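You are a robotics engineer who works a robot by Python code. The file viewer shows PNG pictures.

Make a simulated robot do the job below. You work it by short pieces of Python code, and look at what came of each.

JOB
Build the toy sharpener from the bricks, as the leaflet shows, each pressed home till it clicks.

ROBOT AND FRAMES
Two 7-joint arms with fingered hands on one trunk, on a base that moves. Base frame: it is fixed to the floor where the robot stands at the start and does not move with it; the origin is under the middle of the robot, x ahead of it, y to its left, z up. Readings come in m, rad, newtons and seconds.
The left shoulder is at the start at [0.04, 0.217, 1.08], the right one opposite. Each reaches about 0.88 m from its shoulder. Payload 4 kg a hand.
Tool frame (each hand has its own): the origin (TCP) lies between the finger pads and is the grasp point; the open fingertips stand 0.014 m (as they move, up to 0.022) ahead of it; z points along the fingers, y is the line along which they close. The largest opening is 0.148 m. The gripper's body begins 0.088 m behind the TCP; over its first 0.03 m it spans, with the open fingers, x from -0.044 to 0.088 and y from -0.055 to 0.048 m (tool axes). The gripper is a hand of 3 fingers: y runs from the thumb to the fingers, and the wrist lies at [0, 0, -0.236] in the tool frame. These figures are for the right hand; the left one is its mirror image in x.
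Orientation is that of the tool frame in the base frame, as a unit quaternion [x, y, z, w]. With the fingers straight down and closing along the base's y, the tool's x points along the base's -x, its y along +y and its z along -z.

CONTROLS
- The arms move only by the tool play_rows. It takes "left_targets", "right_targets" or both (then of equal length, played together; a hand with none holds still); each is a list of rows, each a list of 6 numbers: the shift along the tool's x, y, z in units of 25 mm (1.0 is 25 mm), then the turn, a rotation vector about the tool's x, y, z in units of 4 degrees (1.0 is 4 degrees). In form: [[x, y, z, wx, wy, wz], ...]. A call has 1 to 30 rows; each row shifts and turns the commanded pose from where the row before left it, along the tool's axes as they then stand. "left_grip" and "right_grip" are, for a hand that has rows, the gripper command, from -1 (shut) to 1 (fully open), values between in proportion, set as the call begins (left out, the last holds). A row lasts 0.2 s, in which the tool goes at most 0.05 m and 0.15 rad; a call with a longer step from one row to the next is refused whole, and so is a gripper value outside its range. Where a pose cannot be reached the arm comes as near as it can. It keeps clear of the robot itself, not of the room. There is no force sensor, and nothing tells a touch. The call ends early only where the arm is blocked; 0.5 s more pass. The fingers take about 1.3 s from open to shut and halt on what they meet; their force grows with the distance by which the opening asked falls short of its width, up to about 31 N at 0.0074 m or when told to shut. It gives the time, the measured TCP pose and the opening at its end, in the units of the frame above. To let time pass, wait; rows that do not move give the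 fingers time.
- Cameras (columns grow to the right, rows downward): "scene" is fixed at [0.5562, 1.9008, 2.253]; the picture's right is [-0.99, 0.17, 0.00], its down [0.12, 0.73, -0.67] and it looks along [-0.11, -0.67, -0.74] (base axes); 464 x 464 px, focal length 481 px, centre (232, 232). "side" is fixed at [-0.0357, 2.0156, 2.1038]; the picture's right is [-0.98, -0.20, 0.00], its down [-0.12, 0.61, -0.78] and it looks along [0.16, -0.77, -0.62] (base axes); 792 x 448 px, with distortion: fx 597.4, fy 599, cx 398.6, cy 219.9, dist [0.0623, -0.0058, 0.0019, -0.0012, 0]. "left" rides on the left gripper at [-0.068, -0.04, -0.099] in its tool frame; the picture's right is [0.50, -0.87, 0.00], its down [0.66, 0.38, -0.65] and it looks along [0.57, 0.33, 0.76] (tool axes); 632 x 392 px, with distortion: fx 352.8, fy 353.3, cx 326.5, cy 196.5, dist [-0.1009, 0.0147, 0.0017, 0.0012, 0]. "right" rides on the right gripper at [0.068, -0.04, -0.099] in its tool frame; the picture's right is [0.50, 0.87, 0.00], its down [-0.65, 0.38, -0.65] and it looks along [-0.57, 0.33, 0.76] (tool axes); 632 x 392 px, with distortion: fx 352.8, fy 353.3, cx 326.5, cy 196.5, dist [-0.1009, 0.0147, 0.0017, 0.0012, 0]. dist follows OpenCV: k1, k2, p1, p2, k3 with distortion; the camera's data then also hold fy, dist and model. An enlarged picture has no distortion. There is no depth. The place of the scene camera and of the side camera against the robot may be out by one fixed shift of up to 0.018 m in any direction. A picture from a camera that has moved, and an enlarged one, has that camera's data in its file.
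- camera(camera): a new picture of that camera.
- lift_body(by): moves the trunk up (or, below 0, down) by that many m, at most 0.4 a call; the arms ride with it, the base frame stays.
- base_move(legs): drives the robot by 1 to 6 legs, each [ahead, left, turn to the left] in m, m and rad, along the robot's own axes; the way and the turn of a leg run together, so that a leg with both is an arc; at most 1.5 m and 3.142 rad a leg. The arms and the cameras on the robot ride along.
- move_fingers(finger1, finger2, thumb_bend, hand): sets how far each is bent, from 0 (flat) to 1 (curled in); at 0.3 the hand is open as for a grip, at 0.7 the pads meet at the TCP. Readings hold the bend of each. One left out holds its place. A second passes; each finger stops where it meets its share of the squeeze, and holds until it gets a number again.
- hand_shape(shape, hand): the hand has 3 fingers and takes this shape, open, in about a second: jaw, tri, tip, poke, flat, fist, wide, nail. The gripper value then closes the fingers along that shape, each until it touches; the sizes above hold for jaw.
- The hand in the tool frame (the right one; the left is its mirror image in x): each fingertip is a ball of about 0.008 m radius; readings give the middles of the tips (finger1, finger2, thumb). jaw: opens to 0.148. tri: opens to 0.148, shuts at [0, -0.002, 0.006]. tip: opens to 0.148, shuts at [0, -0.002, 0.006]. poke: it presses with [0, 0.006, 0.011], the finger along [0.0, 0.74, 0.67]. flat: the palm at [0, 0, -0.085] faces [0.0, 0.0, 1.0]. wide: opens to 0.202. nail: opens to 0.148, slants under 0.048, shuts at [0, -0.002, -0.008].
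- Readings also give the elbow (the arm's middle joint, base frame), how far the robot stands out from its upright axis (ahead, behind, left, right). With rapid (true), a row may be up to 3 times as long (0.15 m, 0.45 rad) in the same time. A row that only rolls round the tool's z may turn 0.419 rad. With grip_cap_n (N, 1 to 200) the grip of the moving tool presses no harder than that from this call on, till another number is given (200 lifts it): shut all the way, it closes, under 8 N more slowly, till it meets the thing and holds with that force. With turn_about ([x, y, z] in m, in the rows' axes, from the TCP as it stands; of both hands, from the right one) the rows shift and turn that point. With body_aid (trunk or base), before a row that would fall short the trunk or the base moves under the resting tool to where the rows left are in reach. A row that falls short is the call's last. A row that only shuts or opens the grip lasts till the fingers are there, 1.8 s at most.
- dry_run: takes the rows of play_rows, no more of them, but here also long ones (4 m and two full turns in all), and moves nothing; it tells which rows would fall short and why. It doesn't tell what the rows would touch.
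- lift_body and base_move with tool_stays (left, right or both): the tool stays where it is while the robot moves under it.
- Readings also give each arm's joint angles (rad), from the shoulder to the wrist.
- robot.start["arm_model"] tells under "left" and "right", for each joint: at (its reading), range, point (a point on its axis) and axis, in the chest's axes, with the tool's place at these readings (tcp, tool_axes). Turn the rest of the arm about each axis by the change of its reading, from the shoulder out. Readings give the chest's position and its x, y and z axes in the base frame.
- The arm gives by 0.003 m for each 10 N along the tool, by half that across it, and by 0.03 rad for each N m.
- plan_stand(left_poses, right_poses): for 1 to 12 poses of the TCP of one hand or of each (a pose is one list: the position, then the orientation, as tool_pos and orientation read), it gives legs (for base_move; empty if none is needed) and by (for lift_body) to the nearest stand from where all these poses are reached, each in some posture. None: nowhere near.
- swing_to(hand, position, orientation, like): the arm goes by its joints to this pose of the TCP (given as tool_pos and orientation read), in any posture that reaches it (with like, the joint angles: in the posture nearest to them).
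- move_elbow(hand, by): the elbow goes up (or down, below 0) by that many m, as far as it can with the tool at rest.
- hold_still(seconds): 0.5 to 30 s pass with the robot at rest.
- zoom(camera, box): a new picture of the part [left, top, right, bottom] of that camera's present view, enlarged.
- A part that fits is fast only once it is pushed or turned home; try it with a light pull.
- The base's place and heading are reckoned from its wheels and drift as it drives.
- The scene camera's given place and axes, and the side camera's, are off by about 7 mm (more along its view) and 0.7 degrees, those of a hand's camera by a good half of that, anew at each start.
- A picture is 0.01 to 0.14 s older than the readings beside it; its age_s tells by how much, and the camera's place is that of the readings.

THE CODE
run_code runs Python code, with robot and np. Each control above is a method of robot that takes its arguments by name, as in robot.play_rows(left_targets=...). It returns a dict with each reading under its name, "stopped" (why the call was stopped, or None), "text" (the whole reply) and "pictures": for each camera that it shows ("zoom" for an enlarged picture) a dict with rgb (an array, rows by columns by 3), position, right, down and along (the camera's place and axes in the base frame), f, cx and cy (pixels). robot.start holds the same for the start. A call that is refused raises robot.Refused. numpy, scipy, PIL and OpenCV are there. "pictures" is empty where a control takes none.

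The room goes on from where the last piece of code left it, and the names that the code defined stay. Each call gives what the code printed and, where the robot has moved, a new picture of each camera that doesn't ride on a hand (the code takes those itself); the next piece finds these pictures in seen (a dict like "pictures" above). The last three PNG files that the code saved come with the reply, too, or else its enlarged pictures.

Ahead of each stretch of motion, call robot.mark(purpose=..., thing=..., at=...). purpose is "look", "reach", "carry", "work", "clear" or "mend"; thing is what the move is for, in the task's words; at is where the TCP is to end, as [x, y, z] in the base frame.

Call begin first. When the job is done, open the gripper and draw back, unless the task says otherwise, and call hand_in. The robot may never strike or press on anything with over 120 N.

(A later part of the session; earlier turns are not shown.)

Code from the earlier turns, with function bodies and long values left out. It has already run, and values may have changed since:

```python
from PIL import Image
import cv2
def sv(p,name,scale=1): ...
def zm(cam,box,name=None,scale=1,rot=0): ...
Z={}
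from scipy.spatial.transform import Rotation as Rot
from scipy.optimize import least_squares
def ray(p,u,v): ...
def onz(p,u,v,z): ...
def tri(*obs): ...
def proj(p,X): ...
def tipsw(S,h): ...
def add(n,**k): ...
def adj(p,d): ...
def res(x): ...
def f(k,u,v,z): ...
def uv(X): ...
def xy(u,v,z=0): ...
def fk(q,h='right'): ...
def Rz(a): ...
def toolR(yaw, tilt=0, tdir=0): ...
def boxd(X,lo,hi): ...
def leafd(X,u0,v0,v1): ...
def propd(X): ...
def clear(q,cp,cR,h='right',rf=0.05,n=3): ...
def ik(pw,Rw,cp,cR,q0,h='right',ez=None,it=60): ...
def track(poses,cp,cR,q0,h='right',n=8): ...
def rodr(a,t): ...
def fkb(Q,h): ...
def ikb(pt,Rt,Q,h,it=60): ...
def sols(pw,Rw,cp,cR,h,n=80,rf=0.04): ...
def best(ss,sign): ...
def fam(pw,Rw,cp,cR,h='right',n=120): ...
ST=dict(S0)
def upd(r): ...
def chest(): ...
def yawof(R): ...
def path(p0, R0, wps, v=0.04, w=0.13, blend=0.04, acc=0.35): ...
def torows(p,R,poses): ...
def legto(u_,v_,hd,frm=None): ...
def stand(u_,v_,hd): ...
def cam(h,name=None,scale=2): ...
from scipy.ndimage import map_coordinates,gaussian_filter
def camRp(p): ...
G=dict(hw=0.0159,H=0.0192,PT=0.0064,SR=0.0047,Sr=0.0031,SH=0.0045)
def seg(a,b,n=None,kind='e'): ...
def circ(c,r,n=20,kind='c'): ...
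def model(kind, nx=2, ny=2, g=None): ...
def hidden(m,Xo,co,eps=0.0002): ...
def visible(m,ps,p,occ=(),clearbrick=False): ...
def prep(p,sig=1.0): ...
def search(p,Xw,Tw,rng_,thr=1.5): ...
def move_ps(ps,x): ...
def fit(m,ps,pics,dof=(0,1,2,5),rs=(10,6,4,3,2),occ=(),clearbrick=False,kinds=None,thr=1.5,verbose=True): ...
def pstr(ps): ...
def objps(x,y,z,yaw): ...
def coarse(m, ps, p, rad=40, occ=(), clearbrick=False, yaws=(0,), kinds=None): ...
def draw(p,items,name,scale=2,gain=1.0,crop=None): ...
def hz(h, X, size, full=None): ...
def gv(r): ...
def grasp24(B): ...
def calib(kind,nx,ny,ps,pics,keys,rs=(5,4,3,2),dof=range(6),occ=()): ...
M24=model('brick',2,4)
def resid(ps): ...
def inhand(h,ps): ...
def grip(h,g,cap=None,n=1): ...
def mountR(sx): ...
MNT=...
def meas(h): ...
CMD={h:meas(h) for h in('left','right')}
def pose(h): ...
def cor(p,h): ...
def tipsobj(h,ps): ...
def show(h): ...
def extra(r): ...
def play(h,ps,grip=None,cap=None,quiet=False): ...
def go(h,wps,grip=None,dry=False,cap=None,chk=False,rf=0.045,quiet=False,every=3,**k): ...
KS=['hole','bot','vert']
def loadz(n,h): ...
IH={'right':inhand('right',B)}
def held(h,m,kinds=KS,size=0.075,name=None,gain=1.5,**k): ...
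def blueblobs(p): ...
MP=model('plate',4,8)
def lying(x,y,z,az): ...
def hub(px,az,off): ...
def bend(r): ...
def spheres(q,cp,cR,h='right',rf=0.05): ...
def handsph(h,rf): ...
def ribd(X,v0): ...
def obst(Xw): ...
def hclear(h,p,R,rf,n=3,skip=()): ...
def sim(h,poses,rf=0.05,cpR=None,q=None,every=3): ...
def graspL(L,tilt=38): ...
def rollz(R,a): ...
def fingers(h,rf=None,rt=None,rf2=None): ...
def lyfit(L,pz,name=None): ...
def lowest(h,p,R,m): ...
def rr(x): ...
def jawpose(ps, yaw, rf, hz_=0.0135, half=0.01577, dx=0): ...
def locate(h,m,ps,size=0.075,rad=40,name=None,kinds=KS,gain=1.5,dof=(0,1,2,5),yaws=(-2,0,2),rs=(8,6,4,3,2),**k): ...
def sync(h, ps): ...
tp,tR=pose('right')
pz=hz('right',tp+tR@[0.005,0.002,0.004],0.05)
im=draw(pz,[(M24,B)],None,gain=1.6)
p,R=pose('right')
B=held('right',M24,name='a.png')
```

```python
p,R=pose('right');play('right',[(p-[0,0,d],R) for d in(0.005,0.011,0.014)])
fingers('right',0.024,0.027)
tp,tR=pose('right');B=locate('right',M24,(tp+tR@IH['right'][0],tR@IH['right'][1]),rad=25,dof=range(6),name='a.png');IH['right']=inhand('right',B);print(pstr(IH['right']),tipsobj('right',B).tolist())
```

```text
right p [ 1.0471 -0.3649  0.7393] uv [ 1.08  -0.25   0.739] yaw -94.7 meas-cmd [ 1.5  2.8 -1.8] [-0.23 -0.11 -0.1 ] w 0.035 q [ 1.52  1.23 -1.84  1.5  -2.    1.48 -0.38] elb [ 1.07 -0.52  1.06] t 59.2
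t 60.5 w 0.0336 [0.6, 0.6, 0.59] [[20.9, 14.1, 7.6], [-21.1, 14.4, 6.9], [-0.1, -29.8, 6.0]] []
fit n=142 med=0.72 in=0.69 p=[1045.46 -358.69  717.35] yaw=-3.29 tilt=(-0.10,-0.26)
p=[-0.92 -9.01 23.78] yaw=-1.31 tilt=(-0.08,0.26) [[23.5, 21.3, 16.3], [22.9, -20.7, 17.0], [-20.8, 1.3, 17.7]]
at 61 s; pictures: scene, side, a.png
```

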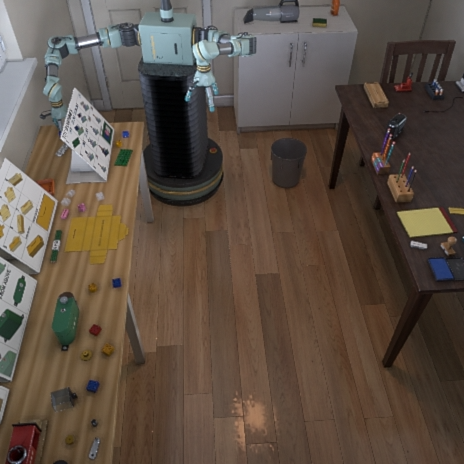

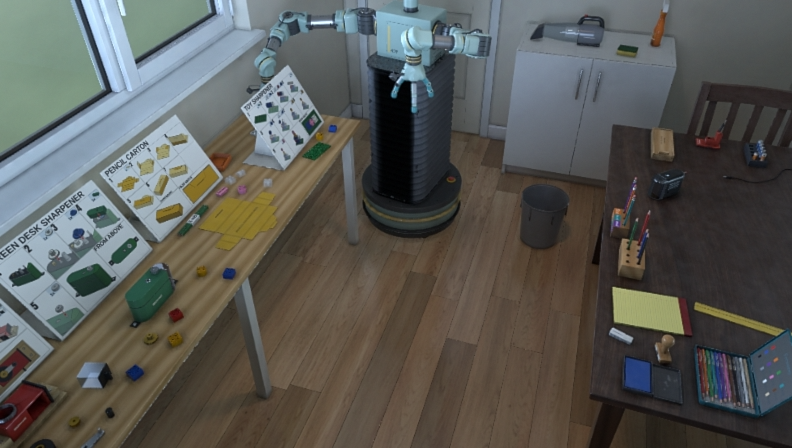

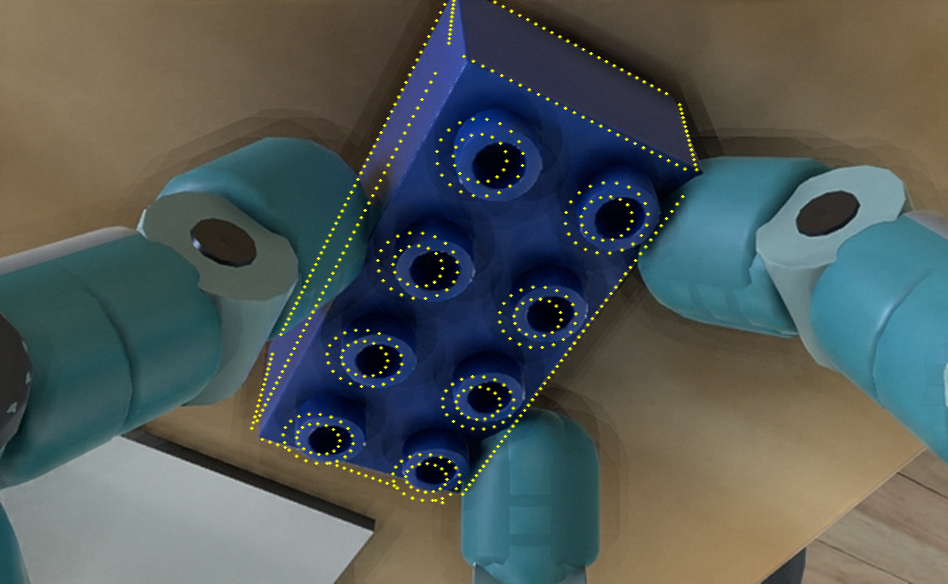

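```python
def search(p,Xw,Tw,rng_,thr=1.5,pol=None,up=None):
    im=prep(p);u0=proj(p,Xw);tt=proj(p,Xw+Tw*1e-4)-u0;tt/=np.linalg.norm(tt,axis=1,keepdims=True)+1e-12;n=np.stack([-tt[:,1],tt[:,0]],1)
    s=np.arange(-rng_-1,rng_+1.01,0.5);prof=0
    for o in(-1.5,0,1.5):
        Q=u0[:,None]+n[:,None]*s[None,:,None]+tt[:,None]*o-0.5
        prof=prof+np.stack([map_coordinates(im[...,c],[Q[...,1],Q[...,0]],order=1,mode='nearest') for c in range(3)],-1)/3
    dg=prof[:,2:]-prof[:,:-2];g=np.linalg.norm(dg,axis=-1);s=s[1:-1]
    if pol is not None and pol.any():
        out=proj(p,Xw+np.cross(Tw,up)*1e-4)-u0;sg=np.sign((out*n).sum(1))
        g=np.where(pol[:,None]&(dg.sum(-1)*sg[:,None]<0),0.01,g)
    pk=(g[:,1:-1]>=g[:,:-2])&(g[:,1:-1]>=g[:,2:]);sc_=np.where(pk,np.sqrt(g[:,1:-1])*np.exp(-0.5*(s[1:-1]/(0.8*rng_))**2),0);i=sc_.argmax(1)+1;k=np.arange(len(i))
    a,b,c=g[k,i-1],g[k,i],g[k,i+1];off=s[i]+0.25*np.clip((a-c)/(a-2*b+c-1e-9),-1,1)
    Hh,W=im.shape[:2];ok=(sc_.max(1)>0)&(b>thr)&(u0[:,0]>3)&(u0[:,0]<W-3)&(u0[:,1]>3)&(u0[:,1]<Hh-3)
    ui=np.clip(u0.astype(int),0,[W-1,Hh-1]);ok&=~p['_m'][ui[:,1],ui[:,0]]
    return u0+n*off[:,None],n,ok,b
def fit(m,ps,pics,dof=(0,1,2,5),rs=(10,6,4,3,2),occ=(),clearbrick=False,kinds=None,thr=1.5,verbose=True):
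    dof=list(dof)
    for r_ in rs:
        dat=[]
        for p in pics:
            v=visible(m,ps,p,occ,clearbrick)
            if kinds: v&=np.isin(m['K'],kinds)
            X=m['X'][v];q,n,ok,b=search(p,ps[0]+X@ps[1].T,m['T'][v]@ps[1].T,r_,thr,None if m.get('clear') else m['K'][v]=='hole',ps[1][:,2]);dat.append((p,X[ok],q[ok],n[ok],np.minimum(1,b[ok]/6)**0.5,m['K'][v][ok]))
        def rr(y):
            x=np.zeros(6);x[dof]=y;x[:3]*=1e-3;x[3:]*=0.02;t,R=move_ps(ps,x)
            return np.concatenate([((proj(p,t+X@R.T)-q)*n).sum(1)*w for p,X,q,n,w,_ in dat]+[y*0.05*r_])
        so=least_squares(rr,np.zeros(len(dof)),loss='cauchy',f_scale=max(0.6,r_/4));x=np.zeros(6);x[dof]=so.x;x[:3]*=1e-3;x[3:]*=0.02;ps=move_ps(ps,x)
    e=np.abs(so.fun[:-len(dof)])
    fit.dat=dat;fit.score=int((e<0.7).sum());fit.med=float(np.median(e));fit.txt='fit n=%d med=%.2f in=%.2f '%(len(e),np.median(e),(e<1).mean())
    if verbose: print(fit.txt+pstr(ps))
    return ps
def holesearch(m,ps,p,rad=40,occ=(),yaws=(0,),dzs=(0,)):
    # shift search for dark holes in bright rings
    im=prep(p).sum(-1);a=np.arange(12)*np.pi/6;ring=np.stack([np.cos(a),np.sin(a),0*a],1);I=np.pad(gaussian_filter(im,1.0),rad+1,mode='edge');Mk=np.pad(~p['_m'],rad+1);Hh,W=im.shape;best_=None;c=np.array(p['position'])
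    for dy in yaws:
      for dz in dzs:
        q=(ps[0]+(ps[0]-c)/np.linalg.norm(ps[0]-c)*dz,Rz(np.radians(dy))@ps[1]);S=np.zeros((2*rad+1,)*2)
        for s in m['st']:
            o=np.r_[s,m['H']+G['SH']];Xi=q[0]+(o+ring*0.0022)@q[1].T;Xo=q[0]+(o+ring*0.0036)@q[1].T;vis=np.ones(12,bool)
            for m2,(t2,R2) in occ: vis&=~hidden(m2,(Xo-t2)@R2,R2.T@(c-t2),-0.0006)
            for (a1,b1),(a2,b2) in zip(np.floor(proj(p,Xi)).astype(int)[vis],np.floor(proj(p,Xo)).astype(int)[vis]):
                if 0<=min(a1,a2) and max(a1,a2)<W and 0<=min(b1,b2) and max(b1,b2)<Hh:
                    S+=np.clip(I[b2+1:b2+2*rad+2,a2+1:a2+2*rad+2]-I[b1+1:b1+2*rad+2,a1+1:a1+2*rad+2],-40,40)*Mk[b2+1:b2+2*rad+2,a2+1:a2+2*rad+2]
        j,i=np.unravel_index(S.argmax(),S.shape)
        if best_ is None or S.max()>best_[0]: best_=(S.max(),i-rad,j-rad,q)
    _,i,j,q=best_;cc=q[0]+q[1]@[0,0,m['H']];u=proj(p,cc)[0];o,d=ray(p,u[0]+i,u[1]+j);return q[0]+o+d*np.linalg.norm(cc-o)-cc,q[1]
def locate(h,m,ps,size=0.075,rad=25,name=None,kinds=KS,gain=1.5,dof=range(6),yaws=(-2,0,2),dzs=(-0.004,0,0.004),rs=(6,5,4,3,2),pz=None,occ=(),**k):
    pz=pz or hz(h,ps[0]+[0,0,m['H']*0.6],size)
    if rad: ps=holesearch(m,ps,pz,rad,occ,yaws,dzs)
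    ps=fit(m,ps,[pz],rs=(6,4),kinds=['hole'],occ=occ,verbose=False)
    ps=fit(m,ps,[pz],dof=dof,rs=rs,kinds=kinds,occ=occ,**k);locate.pz=pz
    if name:draw(pz,[(m,ps,(255,255,0),occ)],name,gain=gain,scale=1.5)
    return ps
def held(h,m,**k):
    tp,tR=pose(h);ps=locate(h,m,(tp+tR@IH[h][0],tR@IH[h][1]),**k);IH[h]=inhand(h,ps);print('  in hand',pstr(IH[h]),'tips',tipsobj(h,ps).tolist());return ps
B=held('right',M24,name='a.png');print(ST['right_fingertips'])
```

```text
fit n=218 med=0.13 in=1.00 p=[1044.72 -358.34  715.37] yaw=-4.26 tilt=(-0.28,-6.35)
  in hand p=[-1.68 -9.3  25.76] yaw=-0.34 tilt=(0.23,6.35) tips [[21.4, 22.4, 20.7], [21.4, -19.6, 21.3], [-22.6, 1.6, 17.4]]
[[0.0209, 0.0141, 0.0076], [-0.0211, 0.0144, 0.0069], [-0.0001, -0.0298, 0.006]]
at 61 s; pictures: a.png
```

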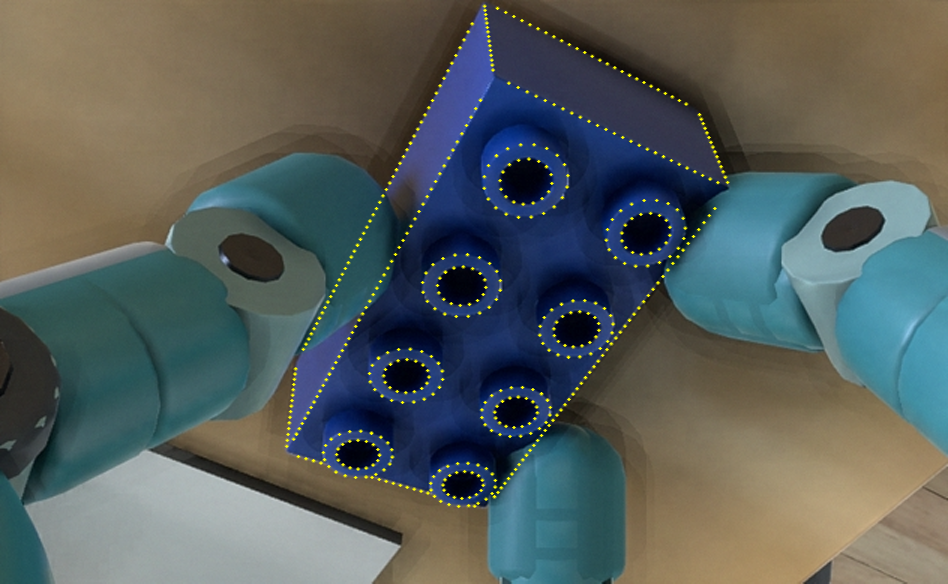

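```python
fingers('right',0.034,0.037)
Bl=(np.array([B[0][0],B[0][1],0.7145]),Rz(np.radians(yawof(B[1])-90)))
B=locate('right',M24,Bl);print(tipsobj('right',B).tolist())
def jawpose(ps,yaw,rf,hz_=0.0125,half=0.01577,dx=0):
    R=toolR(yaw);return ps[0]+R[:,1]*(half+0.0038-rf/2-0.0005)+R[:,0]*dx+[0,0,hz_+0.006],R
def thumbr(rf,half=0.01577): return 2*half+0.0038+0.0066-rf/2-0.0005
B=sync('right',B);gp,gR=jawpose(B,(yawof(B[1])-90)%360,0.025);print(thumbr(0.025))
go('right',[(gp,gR)],v=0.006)
B=locate('right',M24,B);print(tipsobj('right',B).tolist())
```

```text
t 61.7 w 0.0491 [0.55, 0.55, 0.53] [[30.5, 17.7, 6.0], [-31.0, 17.5, 6.0], [-0.4, -38.9, 6.1]] []
fit n=236 med=0.15 in=1.00 p=[1044.46 -356.31  714.26] yaw=-5.96 tilt=(0.25,-0.32)
[[28.1, 33.2, 21.2], [29.4, -28.3, 20.9], [-27.7, 0.9, 20.6]]
0.028939999999999997
right p [ 1.0454 -0.3618  0.7314] uv [ 1.078 -0.247  0.731] yaw -95.7 meas-cmd [ 1.5  1.2 -1.3] [0.13 0.22 0.23] w 0.0487 q [ 1.49  1.21 -1.83  1.48 -1.98  1.45 -0.35] elb [ 1.07 -0.51  1.06] t 62.9
fit n=240 med=0.12 in=1.00 p=[1044.58 -356.28  714.27] yaw=-6.41 tilt=(-0.14,0.13)
[[24.2, 30.7, 12.3], [24.5, -30.8, 12.5], [-32.1, -0.6, 12.4]]
at 63 s; pictures: scene, side, 179_zoom.png, 182_zoom.png
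```

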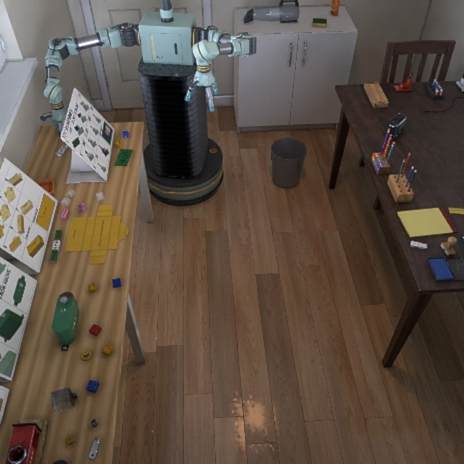

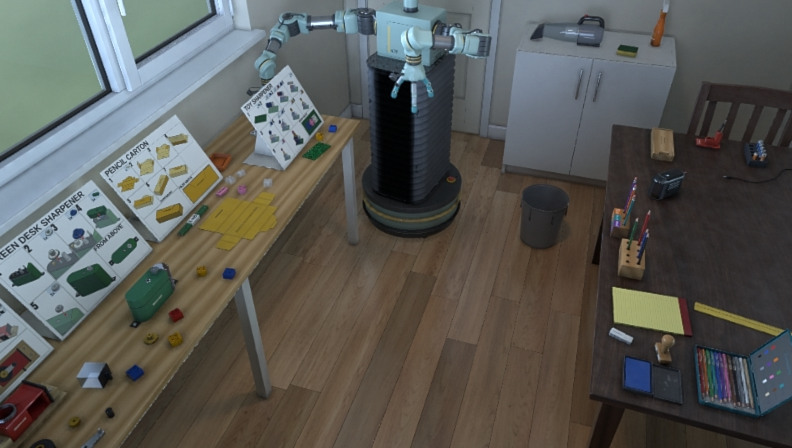

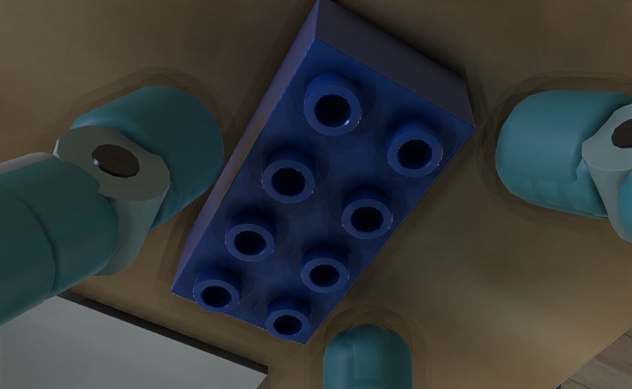

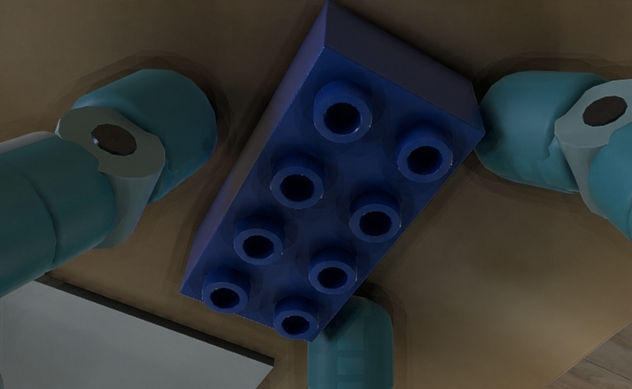

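```python
fingers('right',0.025,0.026)
IH['right']=inhand('right',B);B=held('right',M24)
robot.mark(purpose='carry',thing='blue 2x4 brick',at=[0.755,-0.079,0.74])
p,R=pose('right');go('right',[(p+[0,0,0.02],R)],v=0.006)
B=held('right',M24,name='a.png');print(ST['right_fingertips'],ST['right_bend'])
```

```text
t 64.0 w 0.0317 [0.6, 0.59, 0.6] [[22.1, 14.0, 5.8], [-22.3, 15.4, 7.2], [1.2, -27.8, 7.2]] []
fit n=212 med=0.11 in=1.00 p=[1044.67 -357.1   714.53] yaw=-5.75 tilt=(-0.90,0.16)
  in hand p=[ 0.16 -5.95 18.16] yaw=-0.21 tilt=(-0.91,-0.07) tips [[20.0, 22.1, 12.0], [21.3, -22.4, 11.3], [-21.8, 1.3, 11.0]]
right p [ 1.0459 -0.3611  0.7521] uv [ 1.079 -0.246  0.752] yaw -95.7 meas-cmd [ 2.   1.9 -0.6] [0.24 0.22 0.23] w 0.0319 q [ 1.54  1.23 -1.83  1.5  -2.    1.52 -0.38] elb [ 1.07 -0.52  1.07] t 65.6
fit n=211 med=0.10 in=0.99 p=[1044.66 -357.14  734.68] yaw=-5.85 tilt=(-1.12,-0.11)
  in hand p=[ 0.16 -5.9  18.01] yaw=-0.11 tilt=(-1.10,0.22) tips [[19.9, 22.1, 11.9], [21.2, -22.3, 11.3], [-20.7, -0.1, 11.9]]
[[0.0221, 0.014, 0.0058], [-0.0223, 0.0154, 0.0072], [-0.0002, -0.0266, 0.006]] [0.6, 0.59, 0.6]
at 66 s; pictures: scene, side, a.png
```

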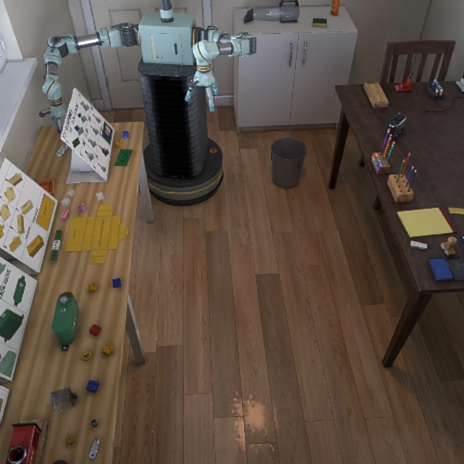

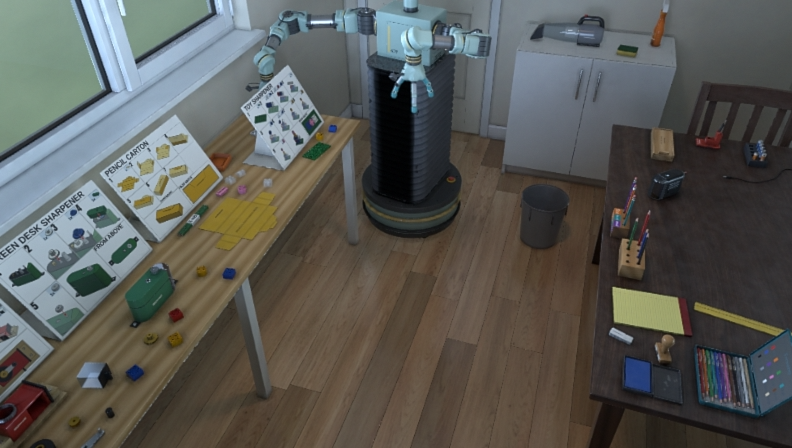

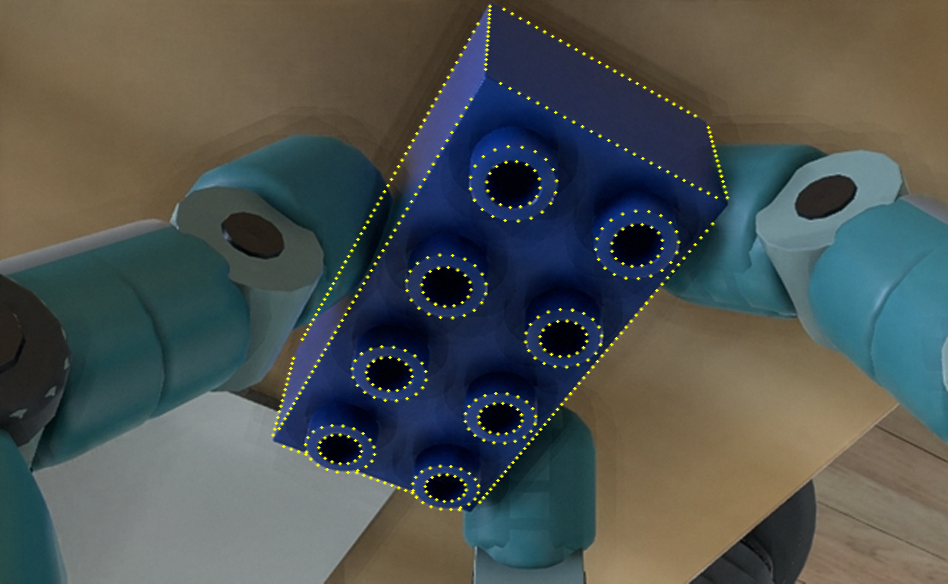

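```python
PL=objps(0.7498,-0.0950,0.7135,73.5)
def tgt(PL,y,z,yaw=0,x=0): return PL[0]+PL[1]@[x,y,z],PL[1]@Rz(np.radians(yaw))
def handfor(h,T):
    t,Ro=IH[h];R=T[1]@Ro.T;return T[0]-R@t,R
PT=0.0058
T=tgt(PL,0.016,PT,180);hp,hR=handfor('right',T);print(yawof(hR),uv(hp))
p,R=pose('right')
W=[(xy(1.07,-0.25,0.85),R),(xy(1.065,-0.25,1.055),R),(xy(0.92,-0.22,1.055),toolR(215)),(xy(0.77,-0.06,0.90),hR),(hp+[0,0,0.022],hR)]
ps=path(p,R,W,v=0.035);q=sim('right',ps+[(hp,hR)],rf=(0.026,0.028),every=3)
```

```text
163.3928868173661 [0.7528 0.0031 0.7373]
0 [ 1.076 -0.248  0.765] [ 1.56  1.22 -1.83  1.51 -2.01  1.55 -0.37] 0.0 [ 1.07 -0.52  1.07] [(0.036, 'table', 'Ftip'), (0.051, 'sill', 'cap'), (0.052, 'leaf', 'fore')]
3 [ 1.07  -0.25   0.856] [ 1.78  1.25 -1.83  1.57 -2.08  1.83 -0.47] 0.0 [ 1.07 -0.53  1.11] [(0.038, 'sill', 'cam'), (0.044, 'leaf', 'hand'), (0.086, 'wall', 'cam')]
6 [ 1.067 -0.25   0.958] [ 2.04  1.21 -1.86  1.52 -2.16  2.15 -0.65] 0.0 [ 1.07 -0.53  1.15] [(0.04, 'leaf', 'Fknuck'), (0.041, 'sill', 'cam'), (0.089, 'wall', 'cam')]
9 [ 1.057 -0.248  1.048] [ 2.25  1.11 -1.92  1.4  -2.23  2.4  -0.78] 0.0 [ 1.05 -0.51  1.19] [(0.076, 'leaf', 'Ftip'), (0.097, 'sill', 'Fdist'), (0.097, 'wall', 'cam')]
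12 [ 0.997 -0.236  1.055] [ 2.17  1.06 -1.78  1.53 -2.23  2.44 -0.25] 0.0 [ 1.05 -0.49  1.19] [(0.061, 'leaf', 'Ftip'), (0.117, 'rib', 'Ttip'), (0.138, 'wall', 'elbow')]
15 [ 0.933 -0.222  1.054] [ 2.05  0.99 -1.6   1.64 -2.23  2.48  0.32] 0.0 [ 1.03 -0.46  1.19] [(0.063, 'leaf', 'Ttip'), (0.102, 'rib', 'Ttip'), (0.148, 'wall', 'elbow')]
18 [ 0.875 -0.172  1.008] [ 1.82  0.84 -1.43  1.64 -2.28  2.4   0.86] 0.0 [ 1.01 -0.4   1.15] [(0.069, 'leaf', 'Ttip'), (0.076, 'rib', 'Ttip'), (0.152, 'sill', 'elbow')]
21 [ 0.817 -0.111  0.949] [ 1.63  0.65 -1.33  1.53 -2.4   2.32  1.31] 0.0 [ 0.97 -0.34  1.11] [(0.08, 'leaf', 'elbow'), (0.106, 'rib', 'Tknuck'), (0.172, 'sill', 'elbow')]
24 [ 0.77  -0.054  0.883] [ 1.48  0.45 -1.28  1.32 -2.52  2.23  1.59] 0.0 [ 0.91 -0.29  1.06] [(0.041, 'leaf', 'elbow'), (0.105, 'rib', 'elbow'), (0.154, 'table', 'Ftip')]
27 [ 0.757 -0.011  0.792] [ 1.34  0.31 -1.26  1.03 -2.57  2.02  1.57] 0.0 [ 0.86 -0.27  1.01] [(0.046, 'leaf', 'elbow'), (0.062, 'table', 'Ftip'), (0.084, 'rib', 'elbow')]
30 [0.753 0.003 0.737] [ 1.27  0.22 -1.23  0.85 -2.58  1.89  1.53] 0.0 [ 0.83 -0.27  0.98] [(0.008, 'table', 'Ftip'), (0.037, 'leaf', 'Tknuck'), (0.084, 'rib', 'Tdist')]
worst (0.029, 'sill', 'cam', 4)
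at 66 s; pictures: none, as the robot has not moved
```

```python
W=[(xy(1.065,-0.25,0.85),R),(xy(1.06,-0.25,1.055),R),(xy(0.92,-0.22,1.055),toolR(215)),(xy(0.745,-0.05,0.99),hR),(hp+[0,0,0.08],hR),(hp+[0,0,0.022],hR)]
ps=path(p,R,W,v=0.035);q=sim('right',ps,rf=(0.026,0.028),every=100)
cp,cR=chest();q=np.array(ST['right_joint angles']);out=[]
for a,b in ps:
    q,e,el=ik(a,b,cp,cR,q);out.append(round(float(leafd(uv(el)[None],0.825,-0.262,0.165)[0]-0.07),3))
print(out,len(ps))
```

```text
0 [ 1.076 -0.248  0.764] [ 1.56  1.22 -1.83  1.51 -2.01  1.55 -0.37] 0.0 [ 1.07 -0.52  1.07] [(0.035, 'table', 'Ftip'), (0.051, 'sill', 'cap'), (0.052, 'leaf', 'fore')]
31 [0.753 0.003 0.759] [ 1.3   0.23 -1.23  0.88 -2.59  1.94  1.53] 0.0 [ 0.84 -0.27  1.  ] [(0.03, 'table', 'Ftip'), (0.047, 'leaf', 'Tknuck'), (0.09, 'rib', 'Ttip')]
worst (0.032, 'leaf', 'Fknuck', 5)
[0.218, 0.225, 0.233, 0.24, 0.245, 0.249, 0.254, 0.258, 0.264, 0.267, 0.265, 0.259, 0.252, 0.244, 0.235, 0.224, 0.207, 0.185, 0.163, 0.142, 0.126, 0.115, 0.11, 0.107, 0.097, 0.083, 0.073, 0.067, 0.066, 0.064, 0.061, 0.06] 32
at 66 s; pictures: none, as the robot has not moved
```

```python
robot.mark(purpose='carry',thing='blue 2x4 brick',at=list(map(float,hp)))
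r=go('right',W,v=0.038,w=0.14);print(ST['right_fingertips'])
B=held('right',M24)
pz=hz('right',PL[0]+[0,0,0.01],0.13)
PL=locate('right',MP,PL,pz=pz,rad=22,occ=[(M24,B)],dzs=(-0.004,0,0.004))
draw(pz,[(M24,B),(MP,PL,(255,0,255),[(M24,B)])],'a.png',gain=1.5)
def rel(A,T):
    d=T[1].T@(A[0]-T[0]);rv=np.degrees(Rot.from_matrix(T[1].T@A[1]).as_rotvec());return 'off %s mm, turn %s deg'%((d*1000).round(2),rv.round(2))
print(rel(B,tgt(PL,0.016,PT,180)))
```

```text
right p [ 0.7488 -0.0793  0.7611] uv [0.753 0.002 0.761] yaw 163.5 meas-cmd [ 0.1 -1.1  1.8] [-0.36  0.23  0.1 ] w 0.0319 q [ 1.35  0.27 -1.34  0.94 -2.46  1.89  1.59] elb [ 0.85 -0.27  1.01] t 72.8
[[0.0221, 0.014, 0.0058], [-0.0223, 0.0154, 0.0072], [-0.0002, -0.0266, 0.006]]
fit n=174 med=0.11 in=0.98 p=[754.48 -79.71 741.6 ] yaw=-106.34 tilt=(0.29,-0.09)
  in hand p=[ 0.17 -6.04 17.7 ] yaw=-0.26 tilt=(-1.09,-0.08) tips [[20.2, 22.1, 11.5], [21.4, -22.4, 10.9], [-20.5, -0.0, 11.7]]
fit n=244 med=0.18 in=0.97 p=[749.67 -95.16 710.87] yaw=73.15 tilt=(-0.84,0.02)
off [-0.56 -0.3  24.87] mm, turn [ 0.22 -1.12  0.51] deg
at 73 s; pictures: scene, side, a.png
```

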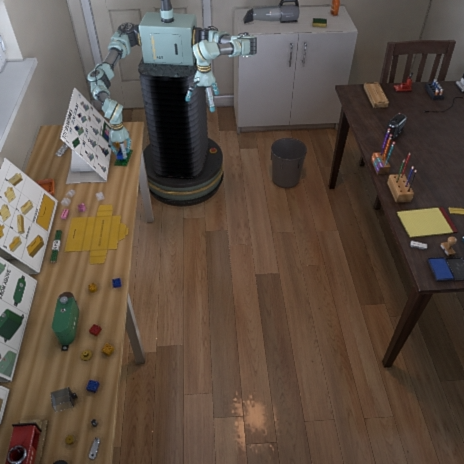

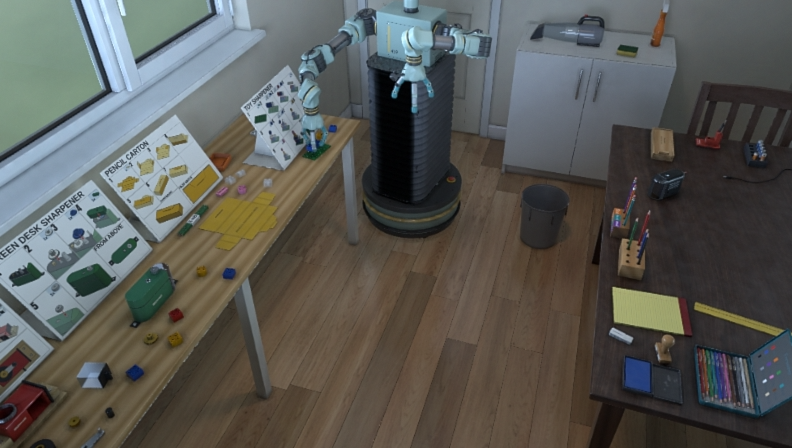

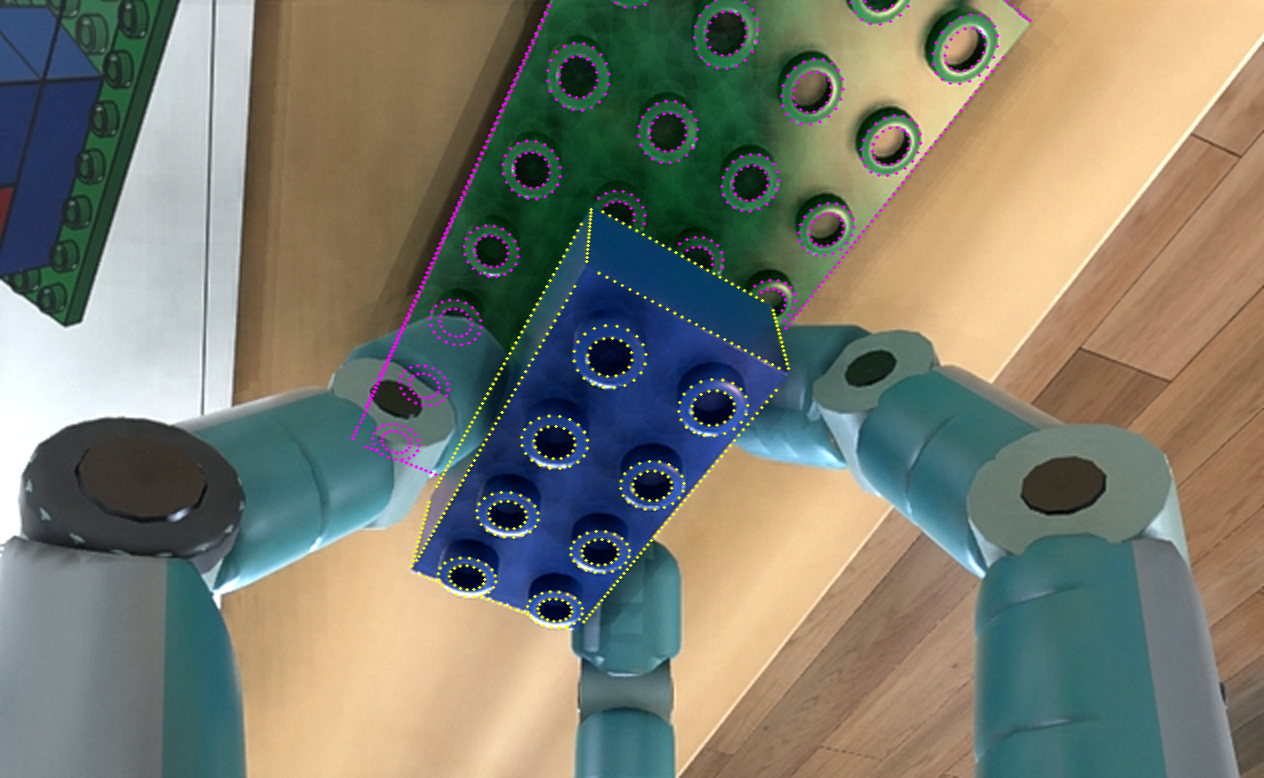

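```python
def platefit(h,PL,occ,c=(0,-0.03),size=0.085,name=None,rad=15):
    pz=hz(h,PL[0]+PL[1]@[c[0],c[1],0.008],size)
    PL=locate(h,MP,PL,pz=pz,rad=rad,occ=occ,yaws=(0,),dzs=(-0.002,0,0.002),kinds=['hole','bot','vert','top'],verbose=False);print('plate',fit.txt,pstr(PL))
    if name:draw(pz,[(m,ps) for m,ps in occ]+[(MP,PL,(255,0,255),occ)],name,gain=1.3,scale=1.5)
    return PL
PL=platefit('right',PL,[(M24,B)]);PLh=fit(MP,PL,[locate.pz],dof=range(6),rs=(3,2),kinds=['hole'],occ=[(M24,B)])
g,_=calib('plate',4,8,PL,[locate.pz],['PT','Sr','SH','hw'],rs=(3,2,2),occ=[(M24,B)])
T=tgt(PL,0.016,PT,180);print(rel(B,T))
hp,hR=handfor('right',T)
go('right',[(hp+PL[1][:,2]*0.0062,hR)],v=0.007)
B=held('right',M24);PL=platefit('right',PL,[(M24,B)],name='a.png');T=tgt(PL,0.016,PT,180);print(rel(B,T))
```

```text
plate fit n=338 med=0.35 in=0.93  p=[749.75 -95.1  711.04] yaw=73.14 tilt=(-0.81,-0.42)
fit n=177 med=0.24 in=0.96 p=[749.51 -95.06 710.78] yaw=73.31 tilt=(-0.14,-0.19)
{'PT': np.float64(0.0), 'Sr': np.float64(2.91), 'SH': np.float64(5.04), 'hw': np.float64(16.06)} med 0.19 in 0.96 p=[749.53 -95.05 715.64] yaw=73.27 tilt=(-0.36,-0.36)
off [-0.41 -0.44 24.58] mm, turn [ 0.63 -0.96  0.51] deg
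right p [ 0.7486 -0.0782  0.7421] uv [0.753 0.003 0.742] yaw 163.0 meas-cmd [0.5 0.2 1.3] [-0.03  0.26  0.13] w 0.0319 q [ 1.31  0.26 -1.34  0.94 -2.48  1.85  1.63] elb [ 0.85 -0.27  0.99] t 74.3
fit n=156 med=0.12 in=0.98 p=[754.21 -79.88 723.22] yaw=-106.86 tilt=(-0.79,-0.44)
  in hand p=[ 0.17 -6.04 17.7 ] yaw=-0.26 tilt=(-1.09,-0.10) tips [[20.2, 22.1, 11.4], [21.4, -22.4, 10.9], [-20.5, -0.1, 11.7]]
plate fit n=337 med=0.33 in=0.91  p=[750.24 -95.44 712.22] yaw=72.99 tilt=(-0.80,-0.24)
off [ 0.62 -0.13  5.08] mm, turn [-0.19 -0.07  0.15] deg
at 74 s; pictures: scene, side, a.png
```

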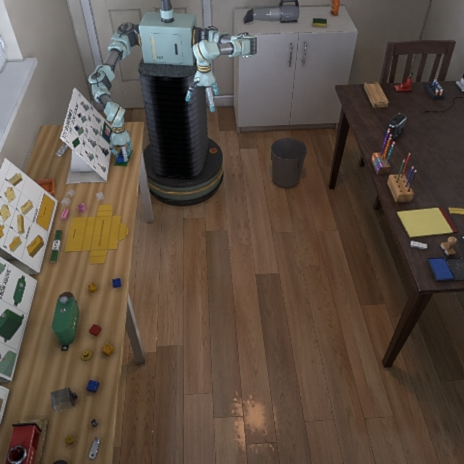

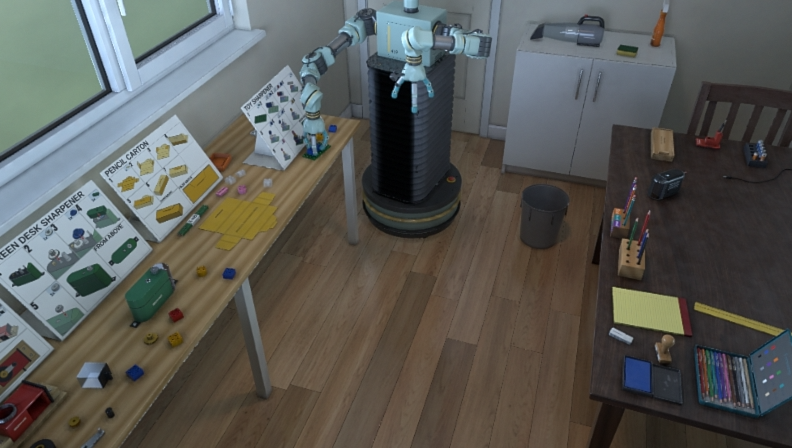

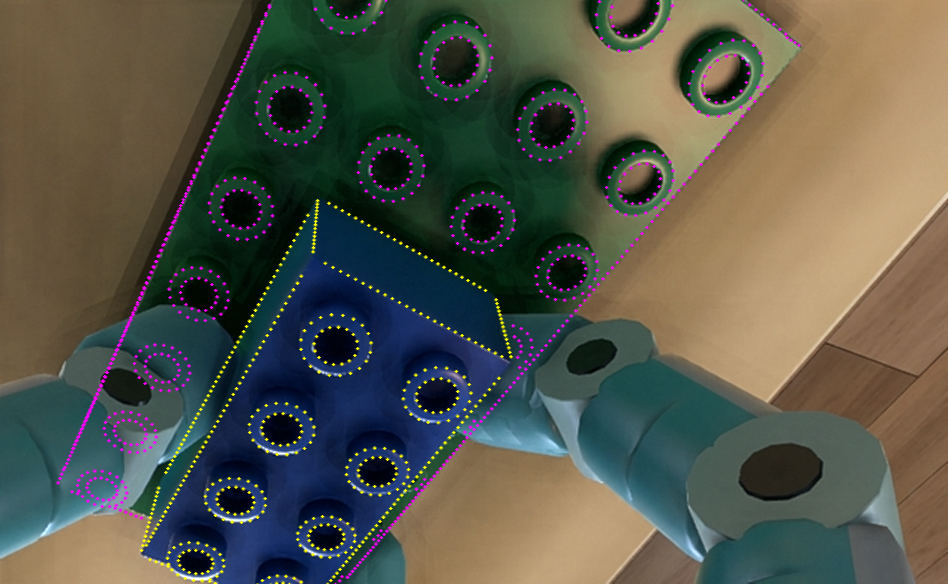

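```python
def levelps(h,ps):
    # give ps the tilt that a level thing has in my record of the commanded pose (from the tool's reading)
    z=CMD[h][1]@meas(h)[1].T@np.array([0,0,1.]);return ps[0],Rot.from_rotvec(np.cross(ps[1][:,2],z)).as_matrix()@ps[1]
pz=locate.pz;occ=[(M24,B)]
for kinds in(['hole'],['hole','stud']):
    P6=fit(MP,levelps('right',PL),[pz],dof=range(6),rs=(4,3,2),kinds=kinds,occ=occ);print('   ',rel(B,tgt(P6,0.016,PT,180)))
    P4=fit(MP,levelps('right',PL),[pz],rs=(4,3,2),kinds=kinds,occ=occ);print('   ',rel(B,tgt(P4,0.016,PT,180)))
```

```text
fit n=166 med=0.31 in=0.94 p=[750.14 -95.55 712.08] yaw=73.09 tilt=(-0.55,0.29)
    off [ 0.54 -0.16  5.38] mm, turn [-0.77  0.02  0.04] deg
fit n=166 med=0.35 in=0.95 p=[750.06 -95.47 712.13] yaw=73.15 tilt=(-0.26,-0.03)
    off [ 0.5  -0.15  5.27] mm, turn [-0.54  0.4  -0.01] deg
fit n=380 med=0.35 in=0.93 p=[750.1  -95.45 711.88] yaw=73.19 tilt=(-0.55,0.34)
    off [ 0.44 -0.07  5.6 ] mm, turn [-0.81  0.01 -0.06] deg
fit n=381 med=0.37 in=0.93 p=[750.   -95.35 711.92] yaw=73.25 tilt=(-0.26,-0.03)
    off [ 0.38 -0.05  5.47] mm, turn [-0.54  0.4  -0.12] deg
at 74 s; pictures: none, as the robot has not moved
```

```python
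PL=P4;T=tgt(PL,0.016,PT,180);hp,hR=handfor('right',T);n_=PL[1][:,2]
robot.mark(purpose='work',thing='blue 2x4 brick',at=list(map(float,hp)))
play('right',[(hp+n_*d,hR) for d in(0.0053,0.0045,0.003,0.0015,0.0,-0.001)])
print(ST['right_fingertips'])
def platefit(h,PL,occ,c=(0,-0.03),size=0.085,name=None,rad=15):
    pz=hz(h,PL[0]+PL[1]@[c[0],c[1],0.008],size)
    PL=locate(h,MP,levelps(h,PL),pz=pz,rad=rad,occ=occ,yaws=(0,),dzs=(-0.002,0,0.002),kinds=['hole','stud'],dof=(0,1,2,5),verbose=False);print('plate',fit.txt,pstr(PL))
    if name:draw(pz,[(m,ps) for m,ps in occ]+[(MP,PL,(255,0,255),occ)],name,gain=1.3,scale=1.5)
    return PL
B=held('right',M24);PL=platefit('right',PL,[(M24,B)],name='a.png');T=tgt(PL,0.016,PT,180);print(rel(B,T))
Z['x']=zm('side',[265,105,397,180],'b.png',1.5)
```

```text
right p [ 0.7482 -0.0795  0.7399] uv [0.752 0.002 0.74 ] yaw 163.0 meas-cmd [-0.5 -1.1  5.5] [-0.06  0.11  0.01] w 0.0332 q [ 1.31  0.26 -1.34  0.91 -2.47  1.85  1.61] elb [ 0.84 -0.27  0.99] t 76.0
[[0.022, 0.0124, 0.0056], [-0.0235, 0.0147, 0.0048], [0.0, -0.029, 0.0061]]
fit n=146 med=0.11 in=0.99 p=[755.45 -80.45 717.43] yaw=-106.15 tilt=(-0.26,-0.85)
  in hand p=[ 0.3  -6.99 17.03] yaw=-0.85 tilt=(-0.30,-0.34) tips [[19.8, 21.5, 11.2], [21.4, -24.1, 12.2], [-21.9, 0.1, 11.1]]
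plate fit n=381 med=0.36 in=0.93  p=[751.   -95.85 707.47] yaw=73.62 tilt=(-0.11,-0.06)
off [ 0.06 -0.04  4.13] mm, turn [-0.8  -0.08  0.23] deg
at 76 s; pictures: scene, side, a.png, b.png
```

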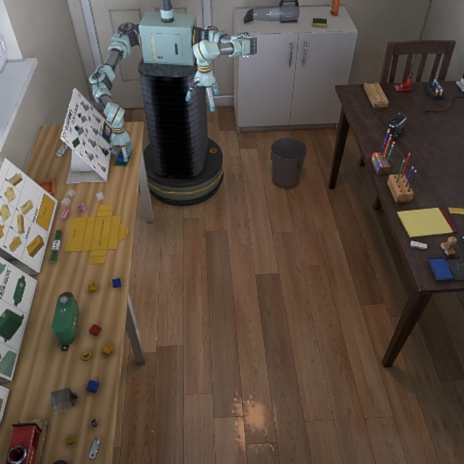

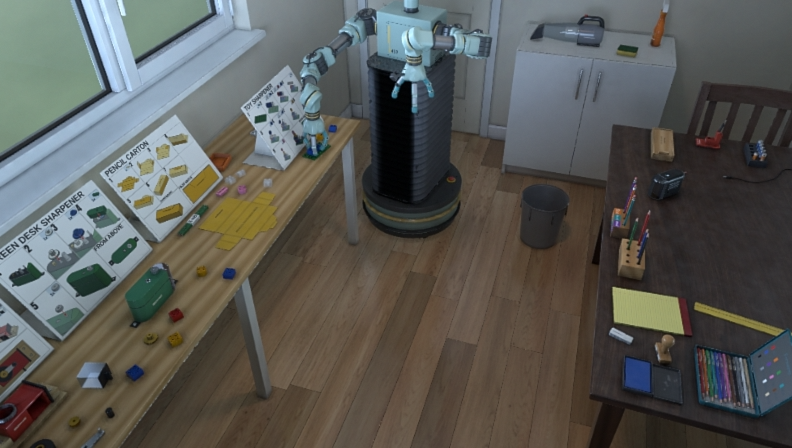

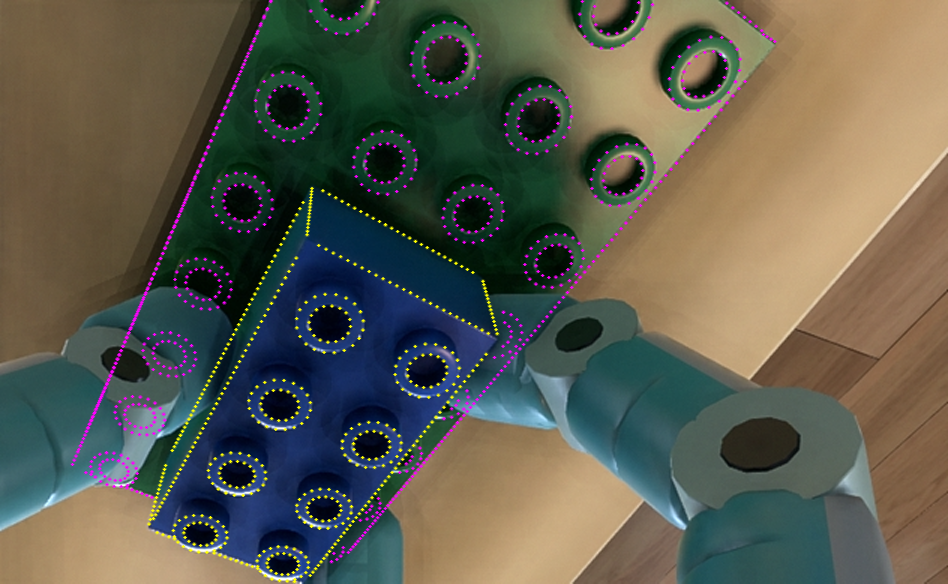

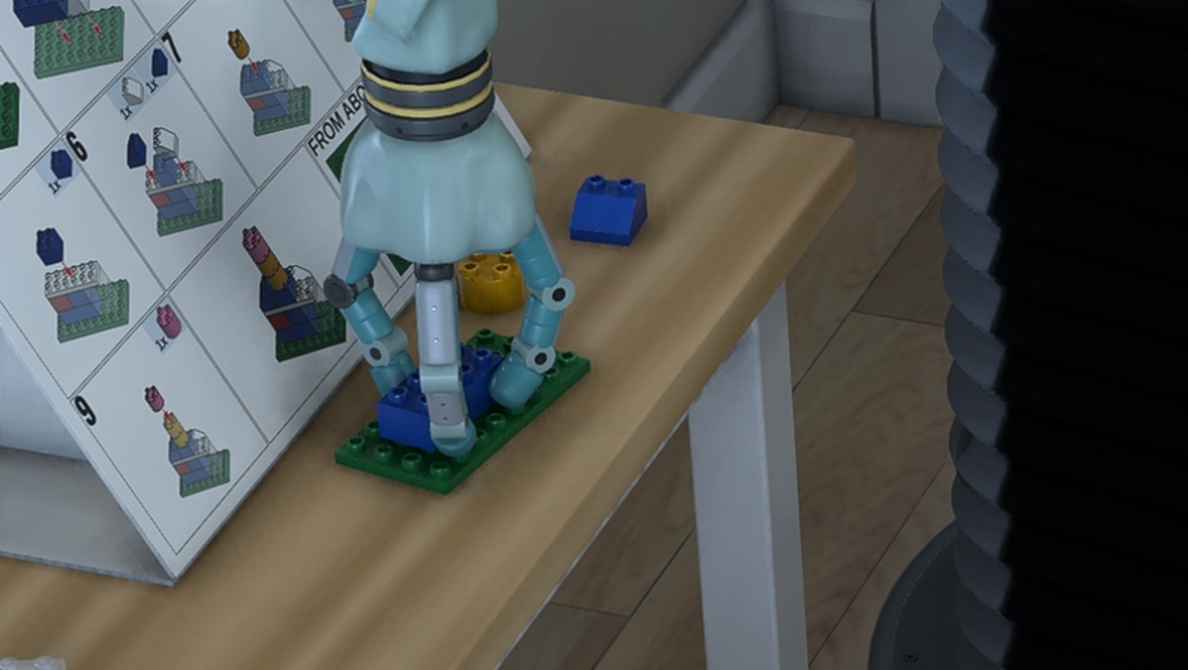

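```python
def down(h,d,n=3):
    p,R=pose(h);return play(h,[(p-np.array([0,0,d*(i+1)/n]),R) for i in range(n)],quiet=True)
def chk(h,m,y,z,yaw,name=None,occ=(),**k):
    global PL
    Bh=held(h,m,verbose=False);z0=PL[0][2]
    # the plate, seen from the commanded pose, seems lower by what the arm gives
    best_=None
    PL=platefit(h,(PL[0]+[0,0,chk.dz],PL[1]),[(m,Bh)]+list(occ),name=name,**k);chk.dz=0;print(rel(Bh,tgt(PL,y,z,yaw)),'meas-cmd',((meas(h)[0]-CMD[h][0])*1000).round(1),ST[h+'_bend']);return Bh
down('right',0.005);chk.dz=-0.003
B=chk('right',M24,0.016,PT,180,name='a.png',rad=25)
```

```text
in hand p=[ 0.36 -7.45 16.46] yaw=-0.94 tilt=(-0.22,-0.47) tips [[20.9, 21.7, 10.7], [21.8, -24.2, 11.6], [-23.0, -0.0, 12.0]]
plate fit n=378 med=0.38 in=0.94  p=[751.47 -96.07 703.12] yaw=73.67 tilt=(-0.21,-0.13)
off [ 0.09 -0.07  4.02] mm, turn [-0.79 -0.28  0.28] deg meas-cmd [-1.9  0.6 10.8] [0.61, 0.6, 0.58]
at 77 s; pictures: scene, side, a.png
```

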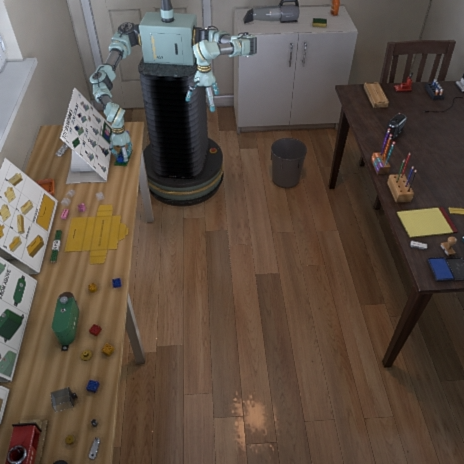

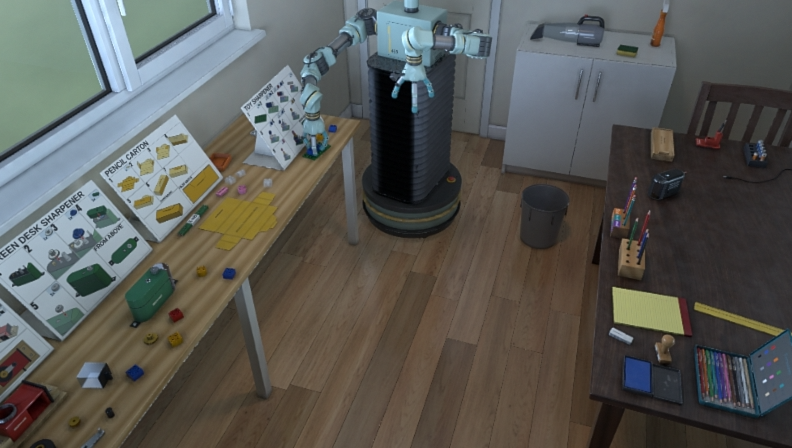

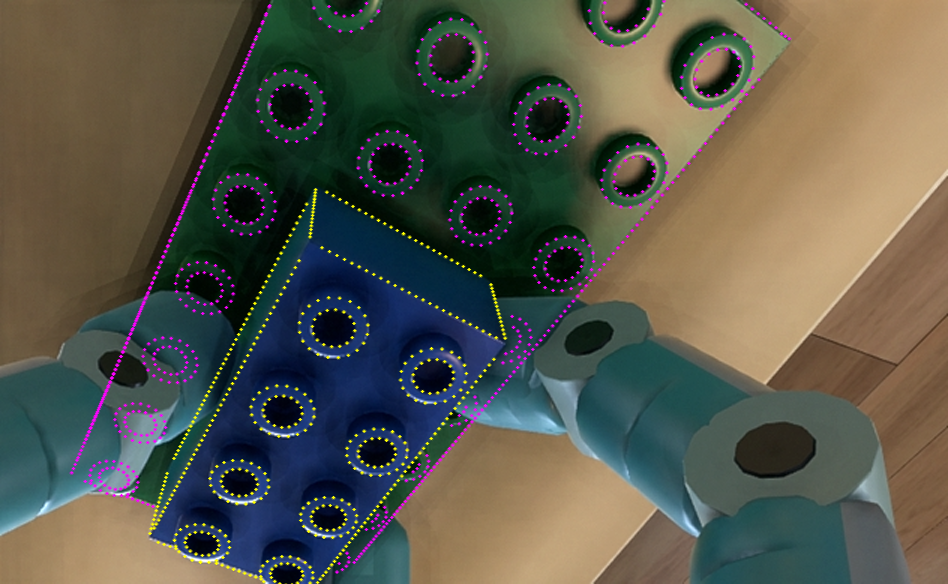

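```python
MNT['right']=(MNT['right'][0],MNT['right'][1]+[0,0,-0.0025]);IH['right']=(IH['right'][0]+[0,0,-0.0025],IH['right'][1])
PL=(PL[0]+[0,0,0.0025],PL[1])
down('right',-0.0098);chk.dz=0.009
B=chk('right',M24,0.016,PT,180,rad=25)
fingers('right',0.034,0.034)
B=chk('right',M24,0.016,PT,180,name='a.png')
```

```text
in hand p=[-0.16 -7.98 13.94] yaw=-0.50 tilt=(1.87,-1.30) tips [[21.3, 22.2, 8.1], [21.7, -24.0, 7.9], [-22.6, 0.7, 9.3]]
plate fit n=385 med=0.37 in=0.94  p=[751.87 -95.8  714.57] yaw=73.96 tilt=(-0.27,-0.04)
off [-0.22 -0.15  4.92] mm, turn [-2.97 -1.18 -0.43] deg meas-cmd [ 0.1 -1.3  2.3] [0.61, 0.6, 0.57]
t 79.9 w 0.0467 [0.55, 0.55, 0.56] [[31.0, 18.0, 6.2], [-31.2, 18.2, 5.4], [0.3, -35.4, 6.1]] []
  in hand p=[ 0.47 -8.29 14.21] yaw=-1.17 tilt=(-0.38,-1.13) tips [[27.1, 30.0, 7.3], [26.0, -32.1, 8.5], [-26.9, 0.4, 8.6]]
plate fit n=392 med=0.34 in=0.88  p=[752.22 -96.47 715.2 ] yaw=74.19 tilt=(-0.18,0.03)
off [-0.06 -0.05  4.04] mm, turn [-0.81 -0.96 -0.02] deg meas-cmd [-0.2 -1.   1.1] [0.55, 0.55, 0.56]
at 80 s; pictures: scene, side, a.png
```

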